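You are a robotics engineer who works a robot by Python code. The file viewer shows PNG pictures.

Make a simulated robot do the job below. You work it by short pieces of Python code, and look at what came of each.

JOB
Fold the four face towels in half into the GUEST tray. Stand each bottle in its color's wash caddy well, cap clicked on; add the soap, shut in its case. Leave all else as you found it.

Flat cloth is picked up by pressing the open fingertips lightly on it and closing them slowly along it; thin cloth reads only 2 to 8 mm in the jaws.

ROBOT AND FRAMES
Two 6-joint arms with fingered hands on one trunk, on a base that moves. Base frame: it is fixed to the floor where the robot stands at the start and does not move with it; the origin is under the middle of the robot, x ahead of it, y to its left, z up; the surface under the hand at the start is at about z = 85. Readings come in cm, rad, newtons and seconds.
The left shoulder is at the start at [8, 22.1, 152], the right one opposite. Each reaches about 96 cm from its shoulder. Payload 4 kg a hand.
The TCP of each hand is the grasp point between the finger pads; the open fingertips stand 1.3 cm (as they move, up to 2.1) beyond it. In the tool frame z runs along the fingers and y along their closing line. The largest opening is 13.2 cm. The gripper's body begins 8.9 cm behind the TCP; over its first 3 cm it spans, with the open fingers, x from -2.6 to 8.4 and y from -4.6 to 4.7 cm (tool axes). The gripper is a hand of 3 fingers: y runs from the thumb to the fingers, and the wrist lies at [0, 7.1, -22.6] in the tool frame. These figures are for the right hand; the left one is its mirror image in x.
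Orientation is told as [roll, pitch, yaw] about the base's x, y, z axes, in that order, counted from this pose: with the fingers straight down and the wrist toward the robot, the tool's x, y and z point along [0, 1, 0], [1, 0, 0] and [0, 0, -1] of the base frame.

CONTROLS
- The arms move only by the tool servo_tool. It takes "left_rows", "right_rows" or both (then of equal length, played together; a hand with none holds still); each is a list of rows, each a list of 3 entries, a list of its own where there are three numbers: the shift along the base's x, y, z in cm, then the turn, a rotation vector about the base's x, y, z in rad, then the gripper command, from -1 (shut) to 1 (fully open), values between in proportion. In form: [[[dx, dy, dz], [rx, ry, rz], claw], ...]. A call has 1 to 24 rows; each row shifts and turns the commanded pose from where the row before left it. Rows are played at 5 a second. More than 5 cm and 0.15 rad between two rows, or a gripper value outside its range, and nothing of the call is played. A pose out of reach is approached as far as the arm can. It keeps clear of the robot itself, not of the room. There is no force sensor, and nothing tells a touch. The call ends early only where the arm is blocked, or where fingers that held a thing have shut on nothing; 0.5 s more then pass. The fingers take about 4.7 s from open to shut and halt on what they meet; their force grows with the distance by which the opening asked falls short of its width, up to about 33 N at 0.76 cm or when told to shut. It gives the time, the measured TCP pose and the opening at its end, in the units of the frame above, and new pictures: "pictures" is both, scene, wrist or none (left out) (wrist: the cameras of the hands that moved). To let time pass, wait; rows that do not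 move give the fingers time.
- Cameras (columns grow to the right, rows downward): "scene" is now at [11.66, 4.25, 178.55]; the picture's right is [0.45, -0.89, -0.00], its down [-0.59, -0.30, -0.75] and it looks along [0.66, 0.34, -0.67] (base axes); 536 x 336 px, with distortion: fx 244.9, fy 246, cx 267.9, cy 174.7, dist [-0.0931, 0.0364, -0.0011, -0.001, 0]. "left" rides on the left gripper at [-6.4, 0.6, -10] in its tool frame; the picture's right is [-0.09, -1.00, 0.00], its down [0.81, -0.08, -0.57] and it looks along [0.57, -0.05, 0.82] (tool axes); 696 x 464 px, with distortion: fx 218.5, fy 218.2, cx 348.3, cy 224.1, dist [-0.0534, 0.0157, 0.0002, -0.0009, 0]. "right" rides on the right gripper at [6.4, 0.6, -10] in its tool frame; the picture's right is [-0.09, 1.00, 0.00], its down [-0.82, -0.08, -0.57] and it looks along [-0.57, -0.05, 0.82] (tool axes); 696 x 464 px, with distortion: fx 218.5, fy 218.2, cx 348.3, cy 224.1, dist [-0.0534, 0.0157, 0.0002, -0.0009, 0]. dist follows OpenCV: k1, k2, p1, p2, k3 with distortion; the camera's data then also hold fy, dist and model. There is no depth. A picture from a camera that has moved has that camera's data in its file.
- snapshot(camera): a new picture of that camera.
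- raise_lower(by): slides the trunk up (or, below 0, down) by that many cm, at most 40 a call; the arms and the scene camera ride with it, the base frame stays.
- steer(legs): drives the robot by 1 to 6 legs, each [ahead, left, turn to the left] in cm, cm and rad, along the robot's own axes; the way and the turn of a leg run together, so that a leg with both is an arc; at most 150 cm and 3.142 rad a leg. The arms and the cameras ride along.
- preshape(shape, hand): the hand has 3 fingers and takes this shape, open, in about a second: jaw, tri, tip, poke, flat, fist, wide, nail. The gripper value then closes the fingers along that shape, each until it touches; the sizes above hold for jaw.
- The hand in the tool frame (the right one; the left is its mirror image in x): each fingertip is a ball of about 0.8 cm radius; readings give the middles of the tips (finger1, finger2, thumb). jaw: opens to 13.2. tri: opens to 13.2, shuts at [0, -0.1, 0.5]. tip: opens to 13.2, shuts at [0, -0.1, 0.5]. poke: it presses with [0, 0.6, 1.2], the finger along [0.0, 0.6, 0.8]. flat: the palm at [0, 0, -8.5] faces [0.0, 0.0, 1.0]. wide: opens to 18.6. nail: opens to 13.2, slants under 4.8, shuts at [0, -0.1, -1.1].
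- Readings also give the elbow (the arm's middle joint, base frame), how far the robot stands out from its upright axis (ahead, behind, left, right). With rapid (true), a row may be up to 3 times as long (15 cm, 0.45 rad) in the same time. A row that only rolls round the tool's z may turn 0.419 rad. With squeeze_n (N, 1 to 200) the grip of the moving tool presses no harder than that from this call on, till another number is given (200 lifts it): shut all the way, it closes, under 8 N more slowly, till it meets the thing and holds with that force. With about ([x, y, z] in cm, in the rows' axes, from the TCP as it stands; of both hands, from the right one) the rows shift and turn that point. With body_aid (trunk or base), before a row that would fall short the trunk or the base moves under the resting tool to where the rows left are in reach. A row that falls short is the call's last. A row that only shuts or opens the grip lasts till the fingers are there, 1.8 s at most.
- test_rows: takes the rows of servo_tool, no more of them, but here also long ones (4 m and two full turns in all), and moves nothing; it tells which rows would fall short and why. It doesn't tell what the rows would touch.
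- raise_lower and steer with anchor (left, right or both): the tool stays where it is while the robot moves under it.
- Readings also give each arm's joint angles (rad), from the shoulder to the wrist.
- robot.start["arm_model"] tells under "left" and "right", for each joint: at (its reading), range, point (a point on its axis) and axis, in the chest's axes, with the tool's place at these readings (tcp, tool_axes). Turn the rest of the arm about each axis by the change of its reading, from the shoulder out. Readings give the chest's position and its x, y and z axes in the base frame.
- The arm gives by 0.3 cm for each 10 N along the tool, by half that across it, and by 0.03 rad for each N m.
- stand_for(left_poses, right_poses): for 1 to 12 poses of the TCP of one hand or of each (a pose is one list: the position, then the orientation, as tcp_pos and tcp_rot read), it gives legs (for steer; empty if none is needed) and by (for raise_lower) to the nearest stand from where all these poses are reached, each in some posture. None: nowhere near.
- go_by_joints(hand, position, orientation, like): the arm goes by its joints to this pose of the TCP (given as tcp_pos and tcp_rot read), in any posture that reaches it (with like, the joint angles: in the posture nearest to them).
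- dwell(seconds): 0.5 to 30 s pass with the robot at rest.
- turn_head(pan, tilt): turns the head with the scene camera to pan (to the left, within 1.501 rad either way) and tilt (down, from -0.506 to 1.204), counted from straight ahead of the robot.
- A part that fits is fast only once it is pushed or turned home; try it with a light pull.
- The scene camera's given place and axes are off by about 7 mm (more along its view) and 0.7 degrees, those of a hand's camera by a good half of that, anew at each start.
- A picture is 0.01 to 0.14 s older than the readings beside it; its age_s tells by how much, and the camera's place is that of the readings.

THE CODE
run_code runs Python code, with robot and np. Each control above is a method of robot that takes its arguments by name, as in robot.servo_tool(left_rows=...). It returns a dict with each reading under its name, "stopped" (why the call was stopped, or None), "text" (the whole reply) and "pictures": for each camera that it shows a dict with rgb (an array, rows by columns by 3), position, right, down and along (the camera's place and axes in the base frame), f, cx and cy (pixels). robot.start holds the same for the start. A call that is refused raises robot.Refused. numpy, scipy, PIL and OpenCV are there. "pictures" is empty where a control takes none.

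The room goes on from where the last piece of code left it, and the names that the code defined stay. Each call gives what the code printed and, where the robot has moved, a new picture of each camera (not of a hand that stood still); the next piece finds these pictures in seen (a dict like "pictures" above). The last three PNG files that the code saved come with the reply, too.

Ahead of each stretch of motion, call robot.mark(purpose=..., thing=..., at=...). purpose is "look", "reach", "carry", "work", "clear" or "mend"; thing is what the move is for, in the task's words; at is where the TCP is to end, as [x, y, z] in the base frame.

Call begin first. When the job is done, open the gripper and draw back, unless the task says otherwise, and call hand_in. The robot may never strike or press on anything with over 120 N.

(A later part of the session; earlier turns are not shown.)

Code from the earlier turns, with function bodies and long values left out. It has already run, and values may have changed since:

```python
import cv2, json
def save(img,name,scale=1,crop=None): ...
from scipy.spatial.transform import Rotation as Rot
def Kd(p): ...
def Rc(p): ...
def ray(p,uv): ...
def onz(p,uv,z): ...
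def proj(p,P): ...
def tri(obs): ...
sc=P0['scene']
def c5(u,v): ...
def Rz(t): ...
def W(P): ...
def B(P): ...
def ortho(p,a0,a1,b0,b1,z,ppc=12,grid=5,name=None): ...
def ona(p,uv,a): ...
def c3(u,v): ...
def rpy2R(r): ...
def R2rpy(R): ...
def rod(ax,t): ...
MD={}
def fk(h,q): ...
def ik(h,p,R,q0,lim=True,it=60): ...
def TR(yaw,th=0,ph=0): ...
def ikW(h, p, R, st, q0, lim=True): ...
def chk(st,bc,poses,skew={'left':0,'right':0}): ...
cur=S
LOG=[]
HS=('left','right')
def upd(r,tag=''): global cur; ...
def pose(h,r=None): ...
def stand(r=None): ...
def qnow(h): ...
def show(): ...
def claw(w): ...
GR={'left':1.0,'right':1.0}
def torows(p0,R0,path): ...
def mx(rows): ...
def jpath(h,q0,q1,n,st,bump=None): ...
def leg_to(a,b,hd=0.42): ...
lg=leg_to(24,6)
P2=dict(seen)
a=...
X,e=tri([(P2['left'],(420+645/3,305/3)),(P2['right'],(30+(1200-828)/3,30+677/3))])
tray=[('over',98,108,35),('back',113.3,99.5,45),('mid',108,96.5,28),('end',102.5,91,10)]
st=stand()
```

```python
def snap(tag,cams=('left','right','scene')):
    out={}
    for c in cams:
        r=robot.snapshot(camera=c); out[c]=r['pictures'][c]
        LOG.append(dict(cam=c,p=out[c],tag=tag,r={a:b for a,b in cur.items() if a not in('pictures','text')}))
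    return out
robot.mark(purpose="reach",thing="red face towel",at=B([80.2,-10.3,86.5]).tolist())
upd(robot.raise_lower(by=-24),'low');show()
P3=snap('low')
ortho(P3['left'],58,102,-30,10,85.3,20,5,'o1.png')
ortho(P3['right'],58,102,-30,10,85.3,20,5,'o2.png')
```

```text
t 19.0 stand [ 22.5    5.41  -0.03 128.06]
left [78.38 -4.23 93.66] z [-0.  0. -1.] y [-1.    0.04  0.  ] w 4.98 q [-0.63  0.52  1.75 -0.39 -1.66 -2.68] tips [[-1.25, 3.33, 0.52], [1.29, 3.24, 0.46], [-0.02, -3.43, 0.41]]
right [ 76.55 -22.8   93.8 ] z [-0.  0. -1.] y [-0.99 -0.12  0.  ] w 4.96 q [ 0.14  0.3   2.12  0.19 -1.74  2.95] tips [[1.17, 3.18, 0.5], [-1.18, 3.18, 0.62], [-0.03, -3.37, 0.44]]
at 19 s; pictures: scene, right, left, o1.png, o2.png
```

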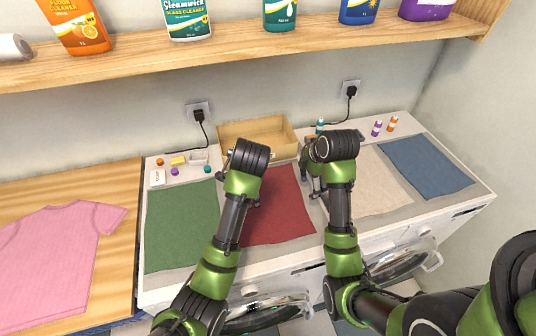

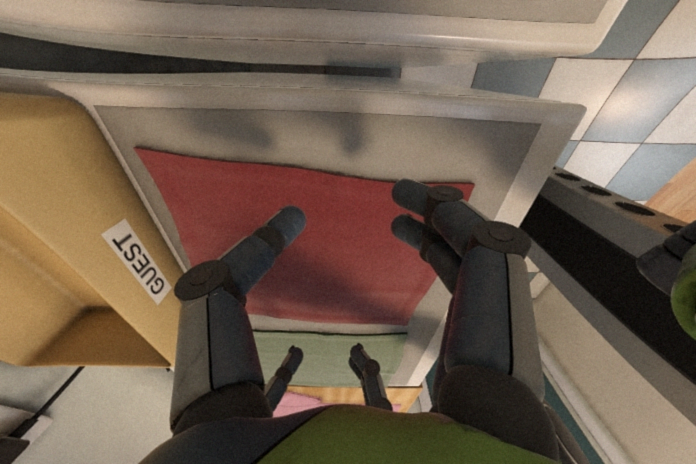

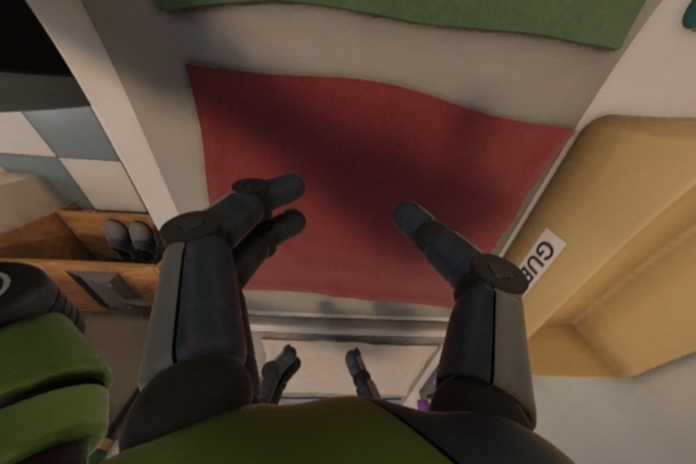

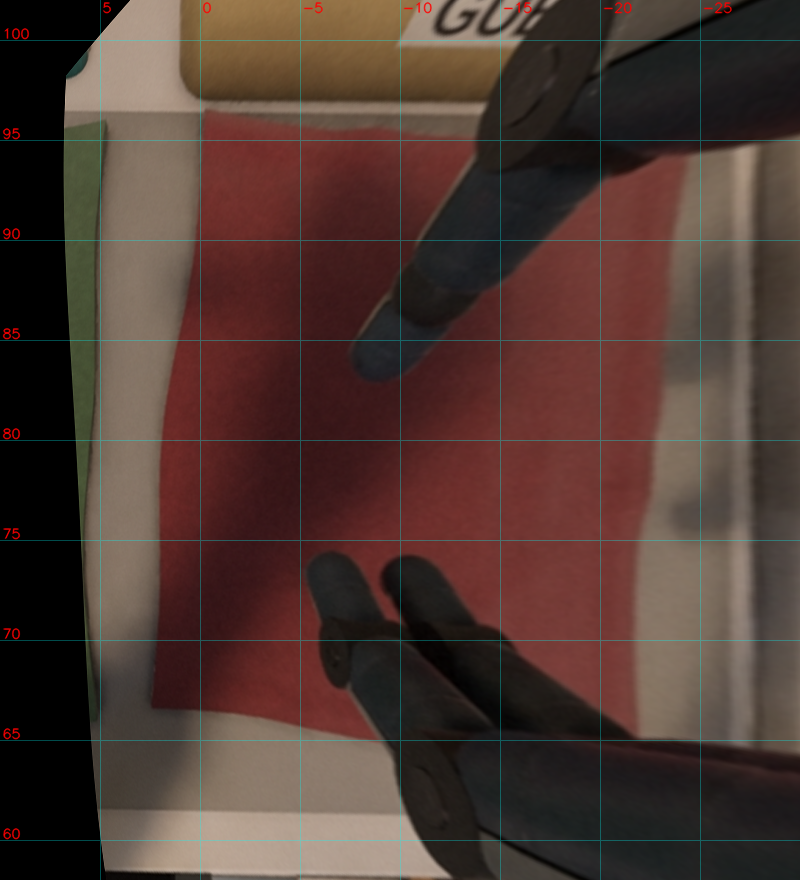

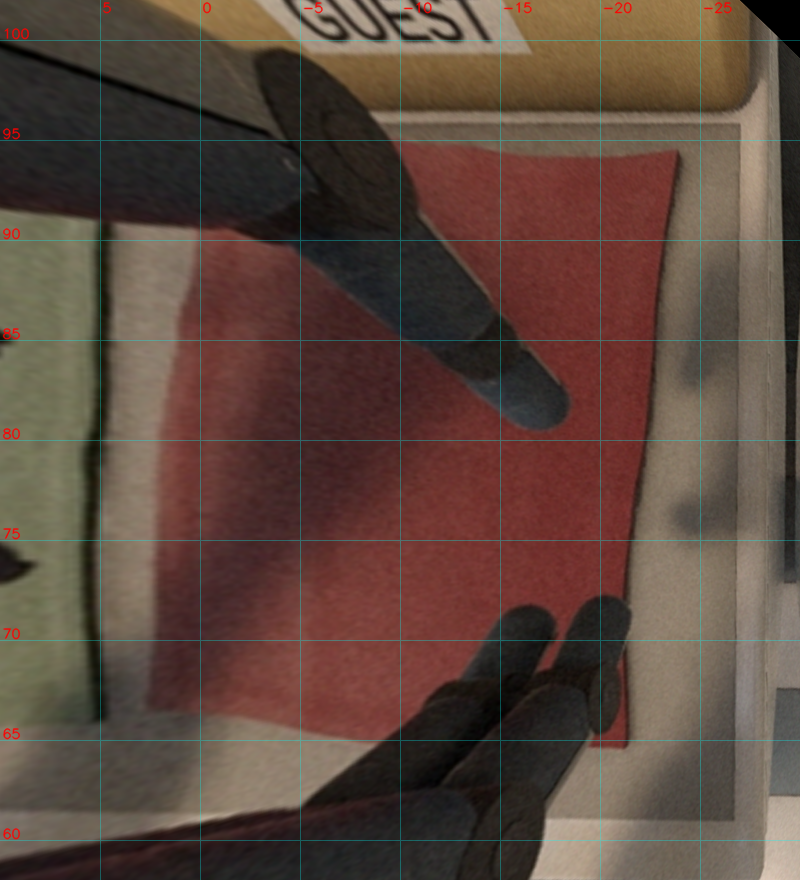

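```python
from scipy.interpolate import PchipInterpolator
def spline(p0,R0,wps,ns,ease=True):
    # wps: list of (p,R); ns: rows per stretch; smooth through the way points
    T=np.r_[0,np.cumsum(ns)].astype(float);N=int(T[-1])
    X=[np.r_[p0,0,0,0]]+[np.r_[p,Rot.from_matrix(R@R0.T).as_rotvec()] for p,R in wps]
    X=np.array(X)
    if ease: f=PchipInterpolator(np.r_[-1,T,N+1],np.vstack([X[0],X,X[-1]]))
    else: f=lambda t:np.array([np.interp(t,T,X[:,k]) for k in range(6)])
    return [(f(t)[:3],Rot.from_rotvec(f(t)[3:]).as_matrix()@R0) for t in range(1,N+1)]
def check(h,path,st=None,q=None,verbose=True):
    st=st or stand();q=qnow(h) if q is None else q;Q=[];bad=0;mz=[];sh=[]
    for p,R in path:
        q,e,pts=ikW(h,np.array(p)+[0,0,0.55],R,st,q);Q.append(q);bad=max(bad,e)
        w=pts[4]; sh.append(np.hypot(max(92-w[0],0),max(127.5-w[2],0)))
        seg=[pts[2]+(w-pts[2])*s for s in np.linspace(0,1,8)]
        mz.append(min(np.hypot(max(56-x[0],0),x[2]-85) for x in seg))
    Q=np.array(Q);m=MD[h]['rng'];mar=np.minimum(Q-m[:,0],m[:,1]-Q).min(0)
    if verbose: print(h,'ik err %.2f'%bad,'margins',mar,'shelf-wrist %.1f'%min(sh),'forearm-counter %.1f'%min(mz),'max dq %.2f'%np.abs(np.diff(np.vstack([Q[0],Q]),axis=0)).max())
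    return bad,Q
def go(wps,ns,grip=None,pictures='none',tag='',run=True,ease=True,start=None,**kw):
    grip=grip or {};rows={};ok=True
    for h,w in wps.items():
        p0,R0=start[h] if start and h in start else pose(h);path=spline(p0,R0,w,ns,ease)
        bad,Q=check(h,path);ok&=bad<0.3
        g=grip.get(h,GR[h]);g=list(g) if np.ndim(g) else [g]*len(path)
        rows[h]=torows(p0,R0,[(p,R,gg) for (p,R),gg in zip(path,g)])
        m=mx(rows[h])
        if m[0]>5 or m[1]>0.15: print('too fast',h,m);ok=False
    if not run or not ok: print('not run, ok =',ok);return rows
    n=int(sum(ns));k=int(np.ceil(n/24));cuts=np.linspace(0,n,k+1).round().astype(int)
    for i in range(k):
        r=upd(robot.servo_tool(**{h+'_rows':rows[h][cuts[i]:cuts[i+1]] for h in rows},pictures=pictures if i==k-1 else 'none',**kw),tag)
        if r['stopped']:break
    for h in rows: GR[h]=rows[h][-1][2]
    return r
def rel(d,n=1,grip=None,pictures='none',tag='',**kw):
    # d: hand -> total shift in the counter's axes
    grip=grip or {};rows={}
    for h,v in d.items():
        GR[h]=grip.get(h,GR[h]); rows[h+'_rows']=[[B(np.array(v,float)/n).tolist(),[0,0,0],GR[h]]]*n
    return upd(robot.servo_tool(**rows,pictures=pictures,**kw),tag)
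PL={'left':(81.25,-1.0),'right':(79.4,-19.4)};YW={'left':177,'right':189}
go({h:[((*PL[h],89),TR(YW[h])),((*PL[h],86.5),TR(YW[h]))] for h in HS},[4,4],pictures='wrist',tag='touch');show()
```

```text
left ik err 0.01 margins [1.25 1.59 0.83 2.49 0.35 0.3 ] shelf-wrist 23.0 forearm-counter 13.6 max dq 0.05
right ik err 0.01 margins [1.74 1.39 0.46 2.68 0.27 0.05] shelf-wrist 24.5 forearm-counter 13.3 max dq 0.06
t 21.2 stand [ 22.5    5.41  -0.03 128.09]
left [81.18 -0.99 86.73] z [ 0. -0. -1.] y [-1.    0.05 -0.  ] w 5.04 q [-0.55  0.44  1.65 -0.33 -1.46 -2.68] tips [[-1.25, 3.33, 0.52], [1.29, 3.24, 0.46], [-0.02, -3.43, 0.41]]
right [ 79.34 -19.38  86.76] z [ 0.  0. -1.] y [-0.99 -0.16  0.  ] w 5.04 q [ 0.05  0.24  1.95  0.16 -1.51  2.94] tips [[1.17, 3.18, 0.5], [-1.18, 3.18, 0.62], [-0.03, -3.37, 0.44]]
at 21 s; pictures: scene, right, left
```

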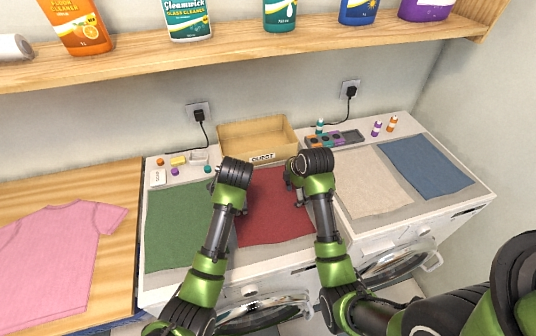

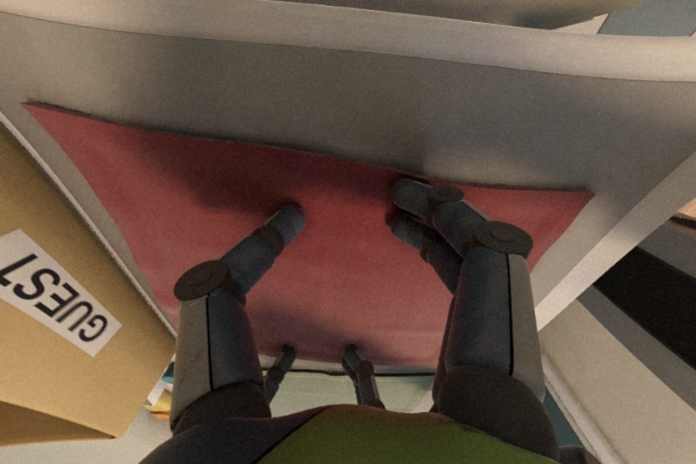

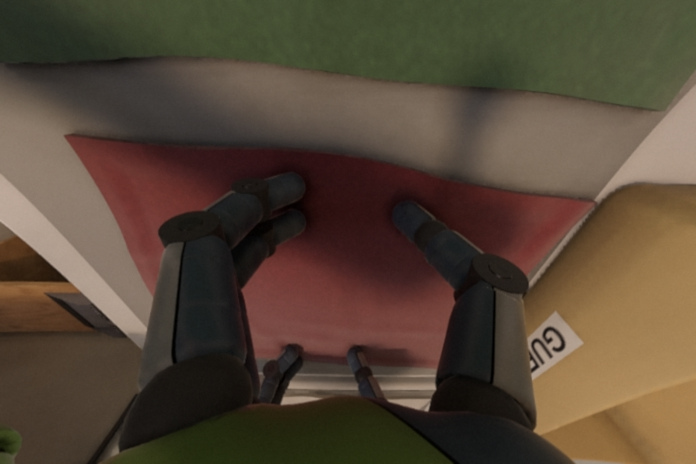

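```python
def pinch(w0=5.0,n=6,pictures='wrist',tag='pinched'):
    rows=[[[0,0,0],[0,0,0],claw(w)] for w in np.linspace(w0,0,n+1)[1:]]
    for h in HS: GR[h]=-1.0
    return upd(robot.servo_tool(left_rows=rows,right_rows=rows,pictures=pictures),tag)
pinch();show()
```

```text
t 24.3 stand [ 22.5    5.41  -0.03 128.08]
left [81.12 -0.97 86.51] z [ 0. -0. -1.] y [-1.    0.05 -0.  ] w 1.18 q [-0.55  0.43  1.65 -0.33 -1.46 -2.68] tips [[-1.16, 0.88, 0.32], [1.17, 0.88, 0.39], [0.03, -0.68, 0.02]]
right [ 79.33 -19.41  86.59] z [ 0.  0. -1.] y [-0.99 -0.16 -0.  ] w 1.05 q [ 0.05  0.24  1.95  0.16 -1.5   2.94] tips [[1.24, 0.66, 0.22], [-1.09, 0.56, 0.16], [0.0, -0.37, -0.12]]
at 24 s; pictures: scene, right, left
```

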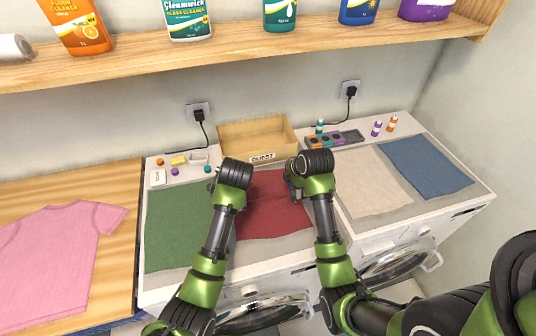

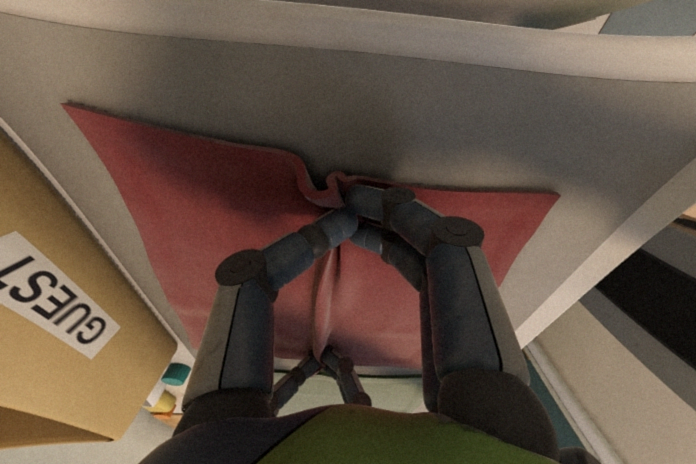

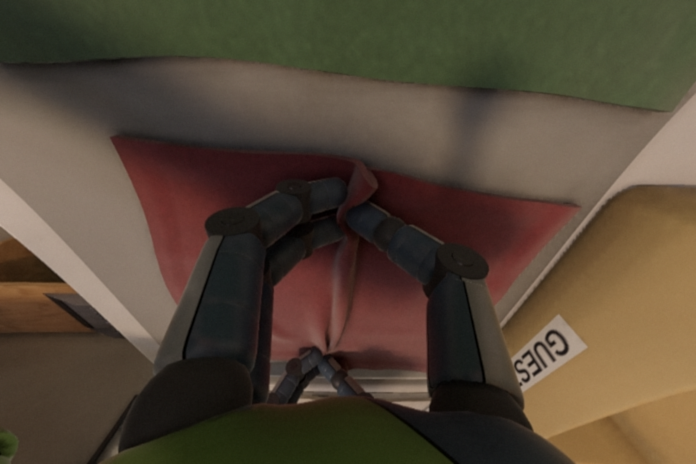

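```python
Pp=cur['pictures']
save(np.hstack([cv2.resize(Pp[h]['rgb'][120:300,250:450],None,fx=4,fy=4,interpolation=cv2.INTER_CUBIC) for h in HS]),'a.png')
robot.mark(purpose="work",thing="red face towel",at=B([85,-12,104]).tolist())
go({'left':[((81.2,-1.0,91),TR(177)),((84,-2.2,104),TR(179,12))],'right':[((79.5,-19.4,91),TR(189)),((83.5,-20.7,104),TR(191,12))]},[5,8],pictures='both',tag='lifted');show()
```

```text
left ik err 0.01 margins [1.27 1.51 0.76 2.39 0.36 0.23] shelf-wrist 19.7 forearm-counter 13.6 max dq 0.03
right ik err 0.01 margins [1.77 1.39 0.47 2.64 0.28 0.04] shelf-wrist 20.1 forearm-counter 12.7 max dq 0.04
t 27.5 stand [ 22.5    5.41  -0.03 128.07]
left [ 84.06  -2.24 103.89] z [ 0.2  -0.   -0.98] y [-0.98  0.02 -0.2 ] w 1.13 q [-0.59  0.65  1.81 -0.46 -1.64 -2.78] tips [[-1.16, 0.88, 0.32], [1.17, 0.88, 0.39], [0.03, -0.68, 0.02]]
right [ 83.53 -20.7  103.71] z [ 0.2   0.   -0.98] y [-0.96 -0.19 -0.2 ] w 0.48 q [ 0.09  0.51  2.1   0.21 -1.72  2.95] tips [[1.18, 0.59, 0.26], [-1.14, 0.07, 0.2], [0.01, -0.35, -0.17]]
at 28 s; pictures: scene, right, left, a.png
```

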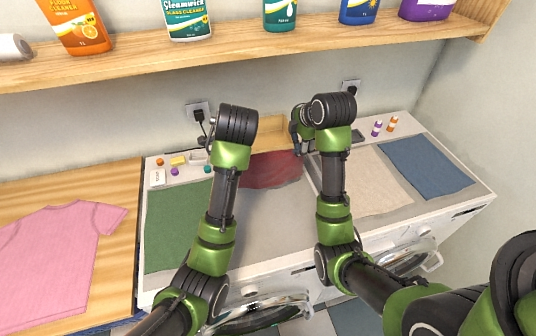

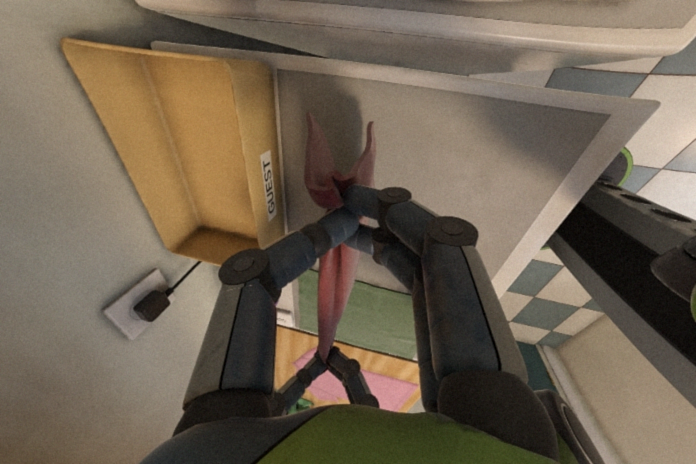

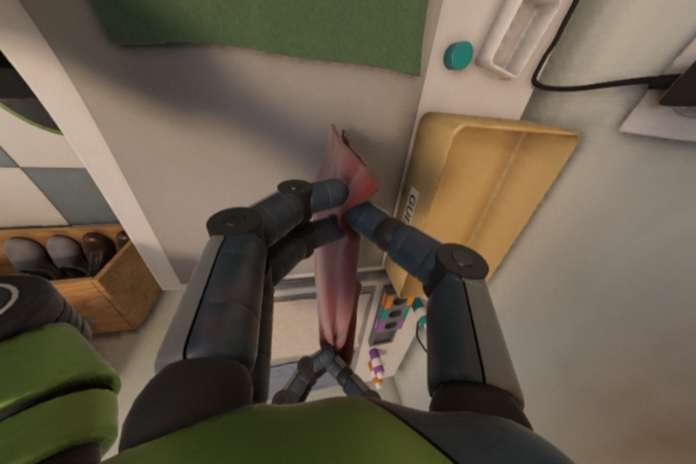

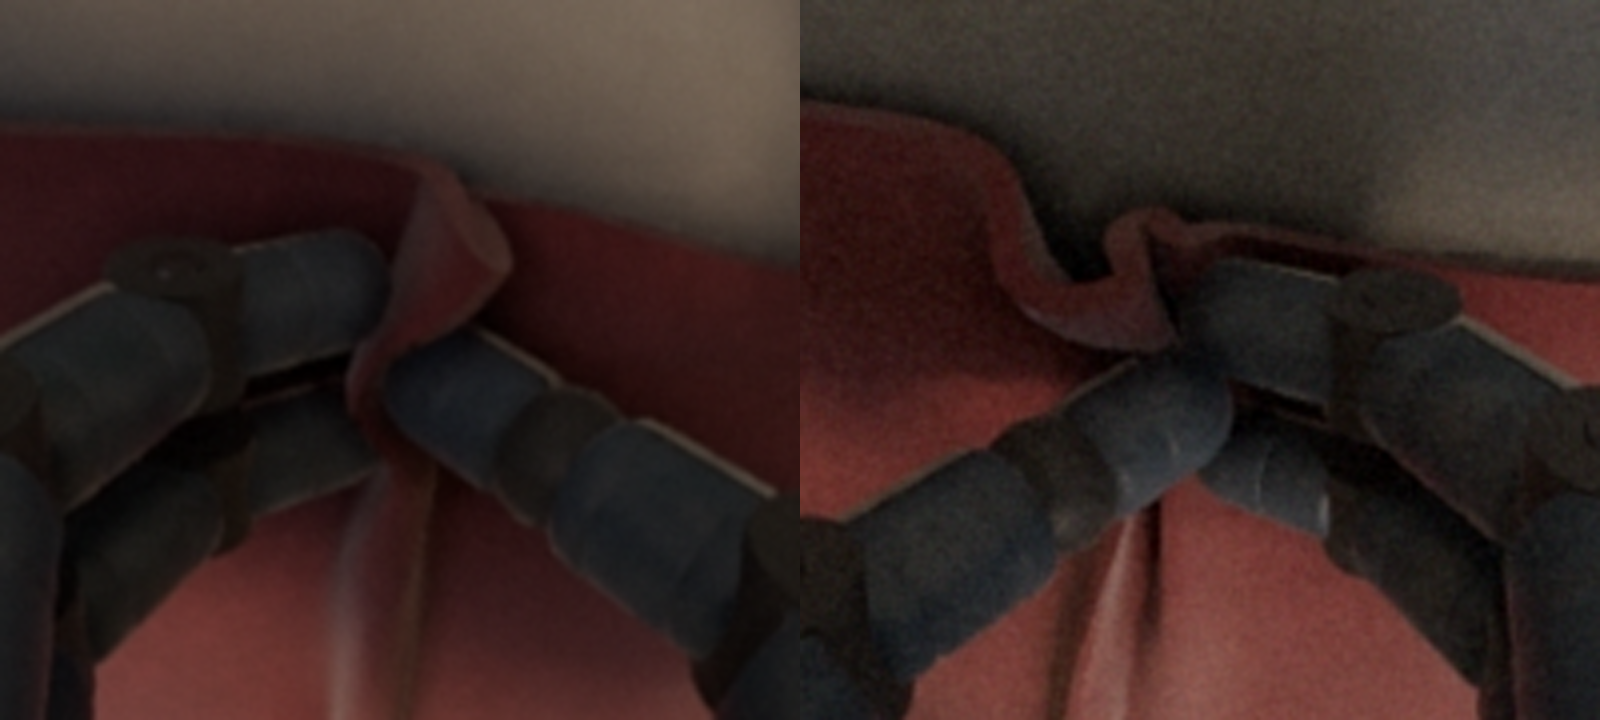

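```python
Pl=cur['pictures']
def onb(p,uv,b):
    v=W(ray(p,uv)); o=W(p['position']); return o+v*((b-o[1])/v[:,1])[:,None]
for z in (88,89,90): print(z,W(onz(Pl['right'],[(308,112),(373,121)],z)).round(1).tolist(),W(onz(Pl['left'],[(333,124),(344,129)],z)).round(1).tolist())
print(ona(Pl['scene'],[(243,189),(270,188),(302,178)],83).round(1).tolist())
save(Pl['scene']['rgb'],'a.png',8,(200,100,360,220))
save(np.hstack([cv2.resize(Pl[h]['rgb'][90:400,260:440],None,fx=3.5,fy=3.5,interpolation=cv2.INTER_CUBIC) for h in HS]),'b.png')
```

```text
88 [[91.4, -23.2, 88.0], [84.1, -23.2, 88.0]] [[85.5, -0.6, 88.0], [86.8, -1.0, 88.0]]
89 [[91.1, -23.4, 89.0], [84.0, -23.3, 89.0]] [[85.4, -0.4, 89.0], [86.6, -0.8, 89.0]]
90 [[90.7, -23.5, 90.0], [83.9, -23.5, 90.0]] [[85.2, -0.2, 90.0], [86.4, -0.6, 90.0]]
[[83.0, -2.9, 90.5], [83.0, -12.1, 87.8], [83.0, -23.6, 89.2]]
at 28 s; pictures: a.png, b.png
```

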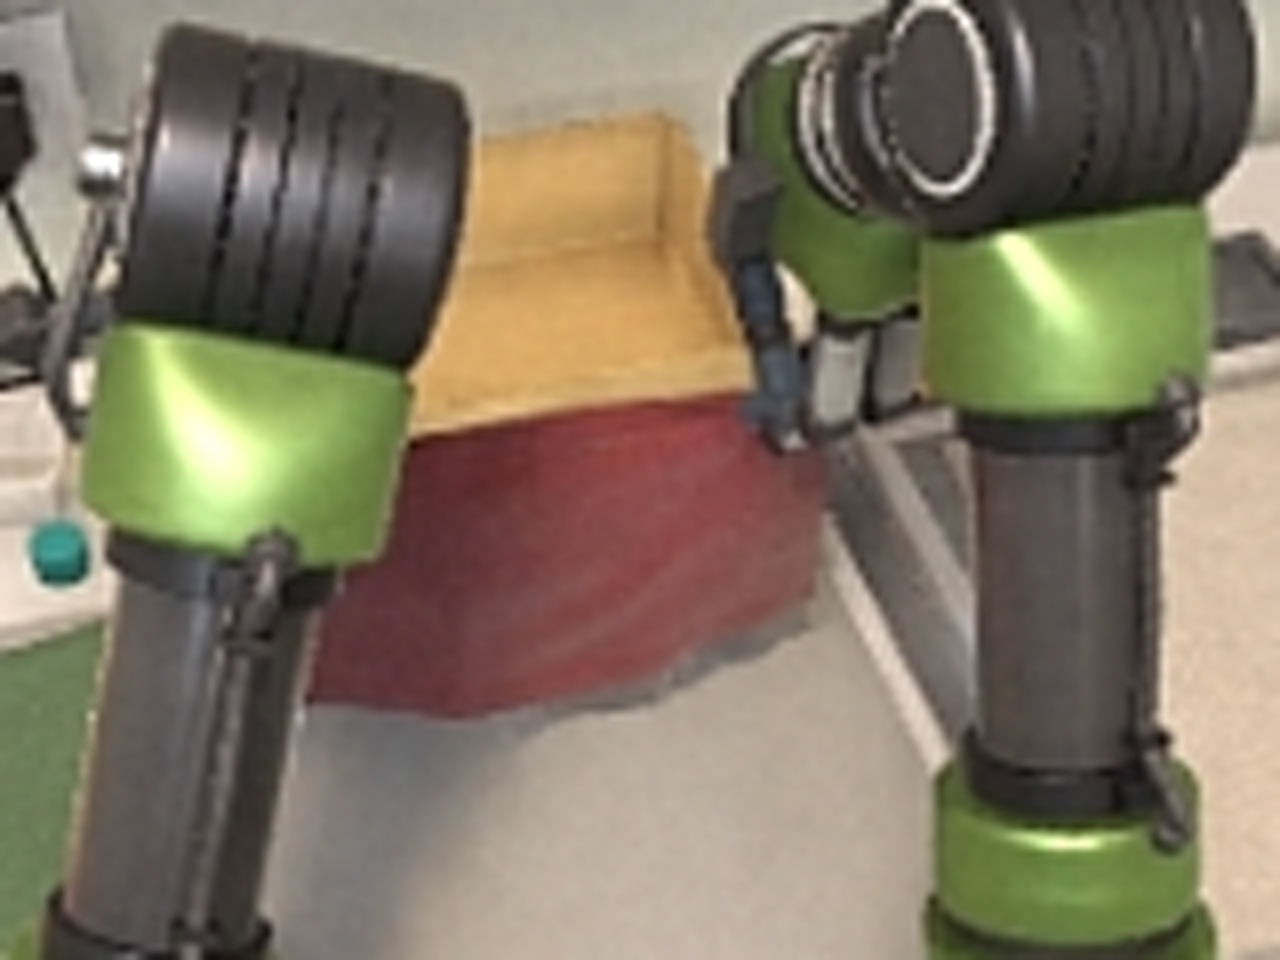

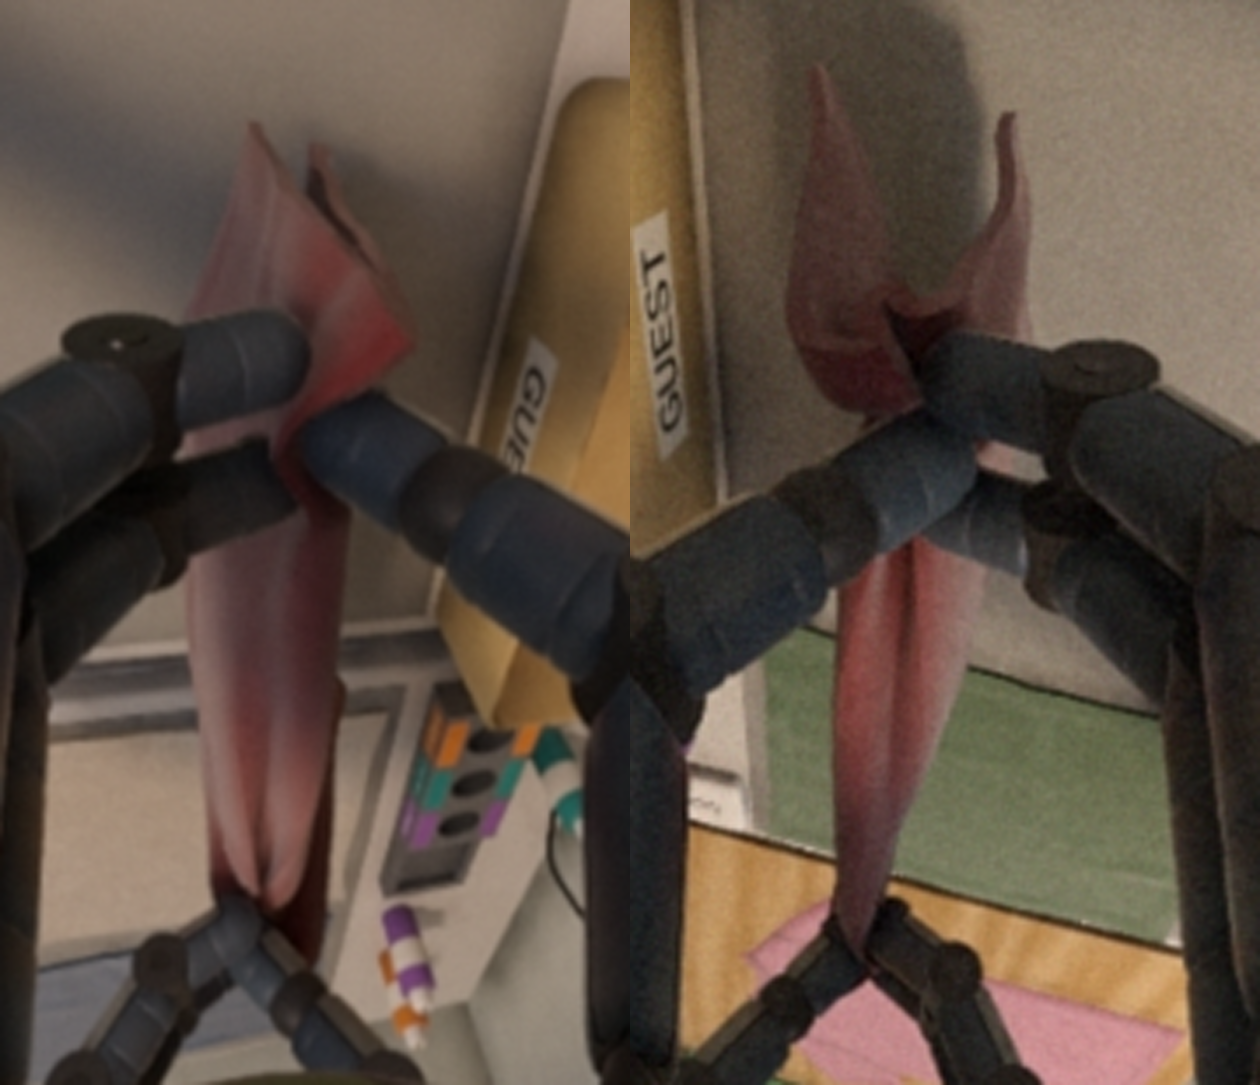

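```python
robot.mark(purpose="carry",thing="red face towel",at=B([102.5,-13.5,91]).tolist())
TB={'left':-4.25,'right':-22.7};TY={'left':180,'right':190}
def traypath(pts): return {h:[((a,TB[h],z),TR(TY[h],th)) for a,z,th in pts] for h in HS}
go(traypath([(92,109,24),(100,109,31),(106,104,33),(110.5,102,33)]),[5,4,4,5],pictures='both',tag='back');show()
```

```text
left ik err 0.01 margins [1.27 1.12 0.73 2.13 0.38 0.23] shelf-wrist 8.4 forearm-counter 16.5 max dq 0.08
right ik err 0.01 margins [1.74 1.33 0.48 2.55 0.29 0.05] shelf-wrist 8.2 forearm-counter 13.2 max dq 0.08
t 33.2 stand [ 22.5    5.41  -0.03 128.07]
left [110.62  -4.3  102.  ] z [ 0.55  0.   -0.84] y [-0.84 -0.   -0.55] w 1.09 q [-0.45  1.04  0.78 -0.74 -0.72 -2.4 ] tips [[-1.21, 0.74, 0.34], [1.2, 0.72, 0.26], [0.06, -0.75, 0.06]]
right [110.5  -22.71 101.98] z [ 0.55 -0.   -0.84] y [-0.83 -0.17 -0.54] w 0.38 q [ 0.08  0.83  1.2   0.3  -0.79  2.76] tips [[1.15, 0.43, 0.28], [-1.17, 0.0, 0.1], [0.0, -0.13, -0.14]]
at 34 s; pictures: scene, right, left
```

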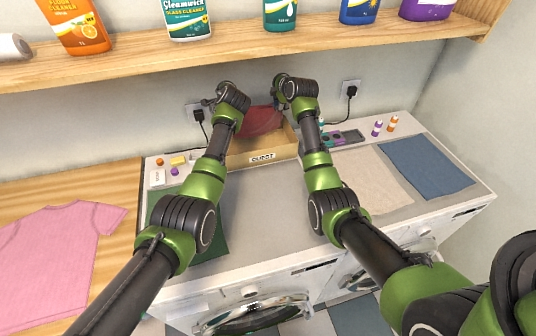

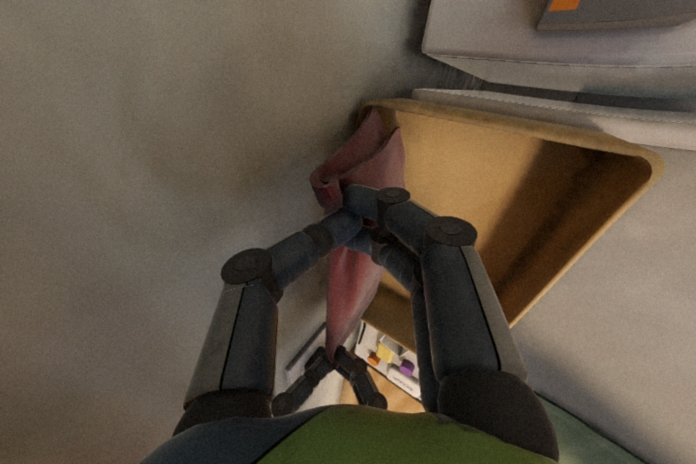

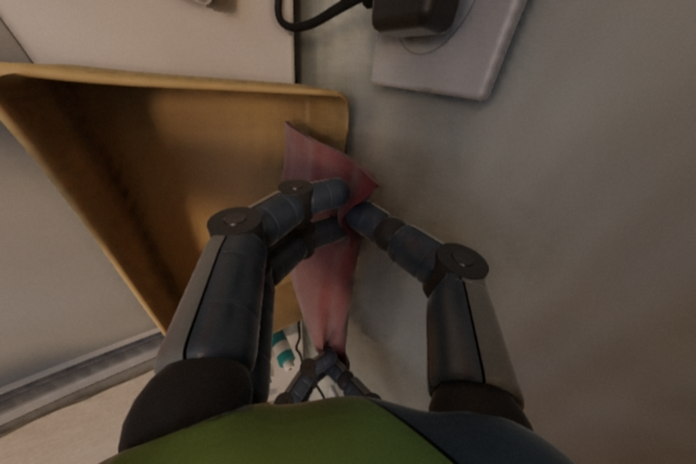

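```python
Pb=cur['pictures']
for z in (86.5,88): print(z,W(onz(Pb['right'],[(373,108),(399,127)],z)).round(1).tolist(),W(onz(Pb['left'],[(286,122)],z)).round(1).tolist())
save(Pb['scene']['rgb'],'a.png',8,(190,70,350,190))
save(np.hstack([cv2.resize(Pb[h]['rgb'][80:380,260:440],None,fx=3.5,fy=3.5,interpolation=cv2.INTER_CUBIC) for h in HS]),'b.png')
```

```text
86.5 [[117.4, -26.4, 86.5], [114.0, -25.0, 86.5]] [[112.8, -2.5, 86.5]]
88 [[116.6, -26.5, 88.0], [113.4, -25.2, 88.0]] [[112.3, -2.2, 88.0]]
at 34 s; pictures: a.png, b.png
```

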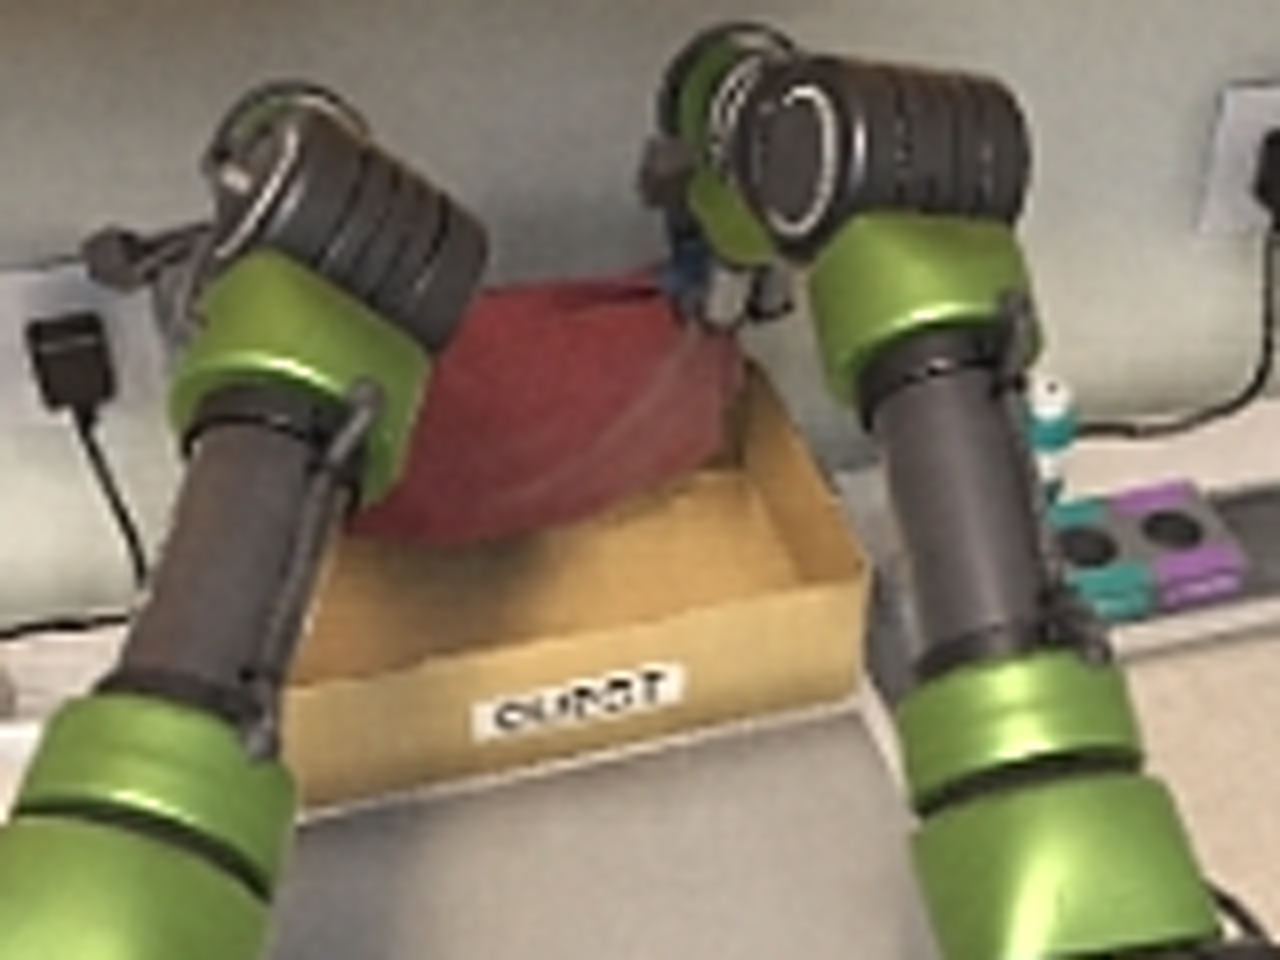

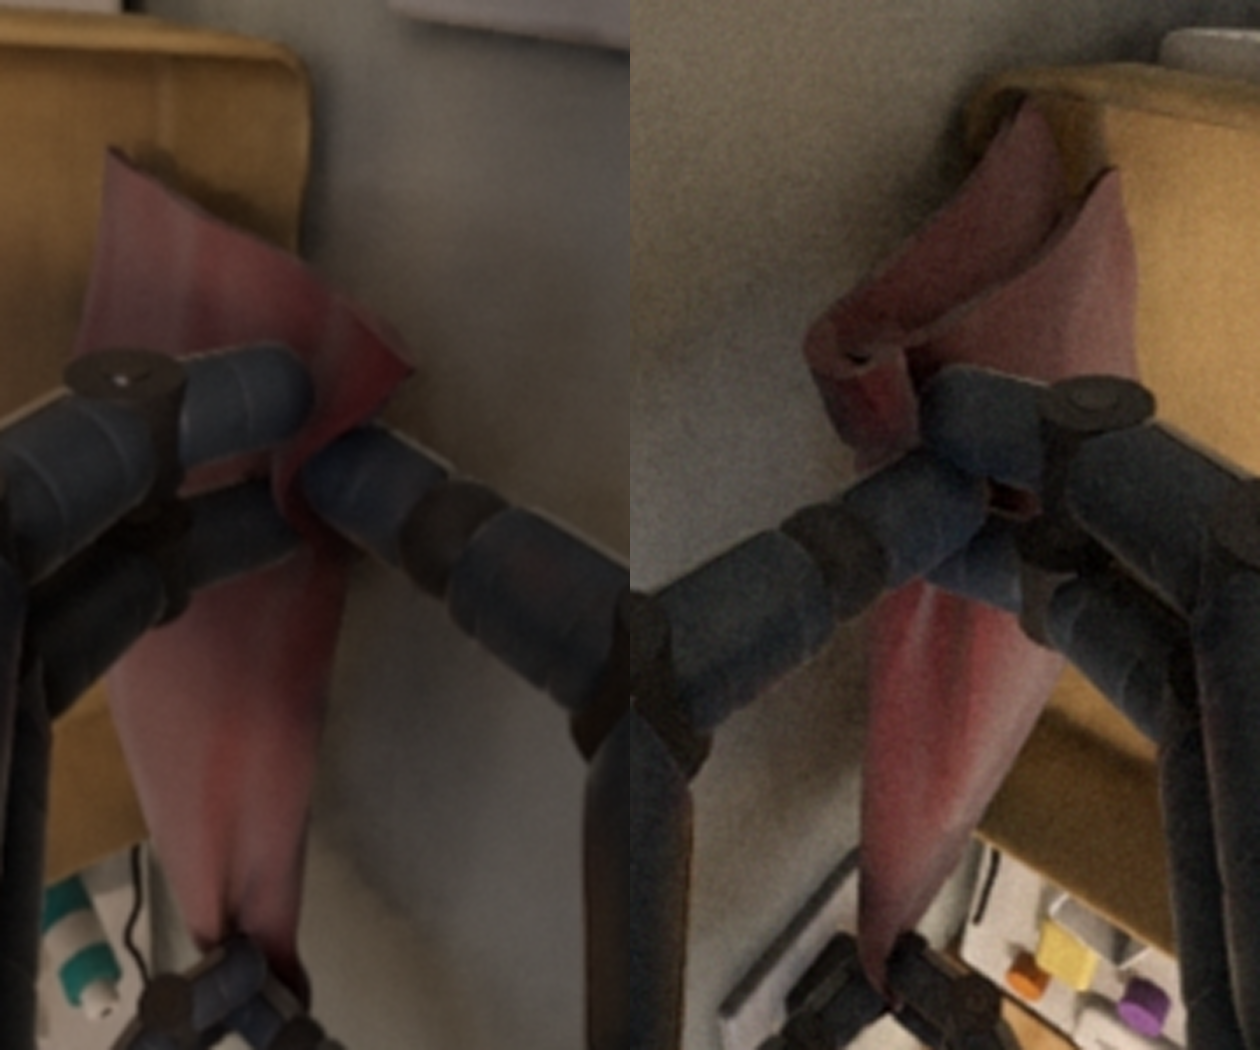

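```python
go(traypath([(107.7,99.3,27),(104.5,95.5,17),(102.3,91.5,8)]),[4,4,5],pictures='wrist',tag='laid');show()
```

```text
left ik err 0.01 margins [1.41 1.12 0.66 2.13 1.02 0.44] shelf-wrist 10.0 forearm-counter 25.7 max dq 0.04
right ik err 0.00 margins [1.78 1.34 1.12 2.56 0.87 0.17] shelf-wrist 9.9 forearm-counter 19.1 max dq 0.04
t 37.8 stand [ 22.5    5.41  -0.03 128.07]
left [102.28  -4.24  91.49] z [ 0.14 -0.01 -0.99] y [-0.99 -0.   -0.14] w 1.07 q [-0.45  1.    0.73 -0.42 -0.99 -2.57] tips [[-1.22, 0.95, 0.26], [1.23, 0.8, 0.32], [-0.01, -0.7, 0.0]]
right [102.34 -22.68  91.51] z [ 0.14 -0.   -0.99] y [-0.97 -0.17 -0.14] w 0.38 q [ 0.08  0.79  1.15  0.21 -1.13  2.84] tips [[1.15, 0.43, 0.28], [-1.17, 0.0, 0.1], [0.0, -0.13, -0.14]]
at 38 s; pictures: scene, right, left
```

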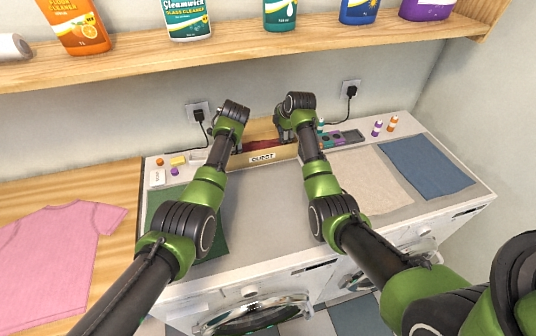

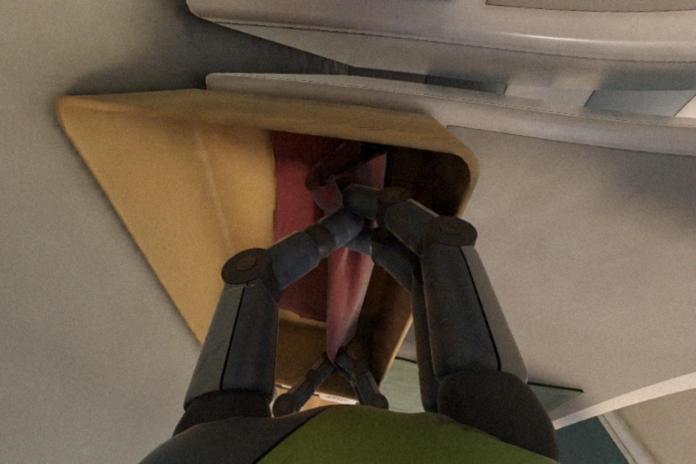

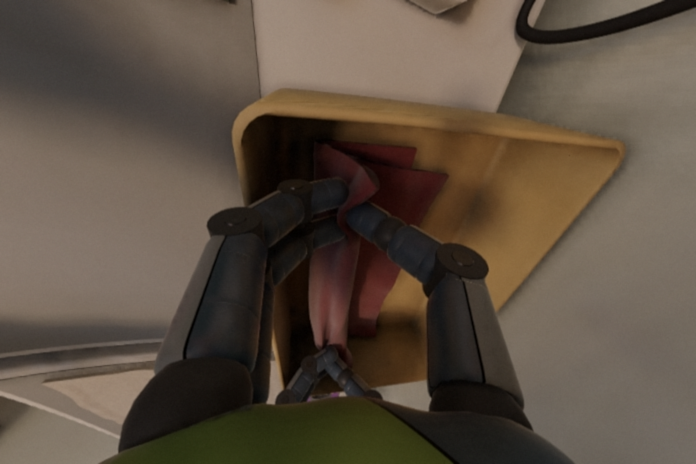

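```python
Pd=cur['pictures']
def gam(im,g=0.6): return (255*(im/255.)**g).astype(np.uint8)
a=np.hstack([gam(ortho(Pd[h],94,118,-30,4,85.9,24,5)) for h in HS]);save(a,'a.png')
save(np.hstack([gam(cv2.resize(Pd[h]['rgb'][110:380,250:460],None,fx=3.8,fy=3.8,interpolation=cv2.INTER_CUBIC)) for h in HS]),'b.png')
```

```text
at 38 s; pictures: a.png, b.png
```

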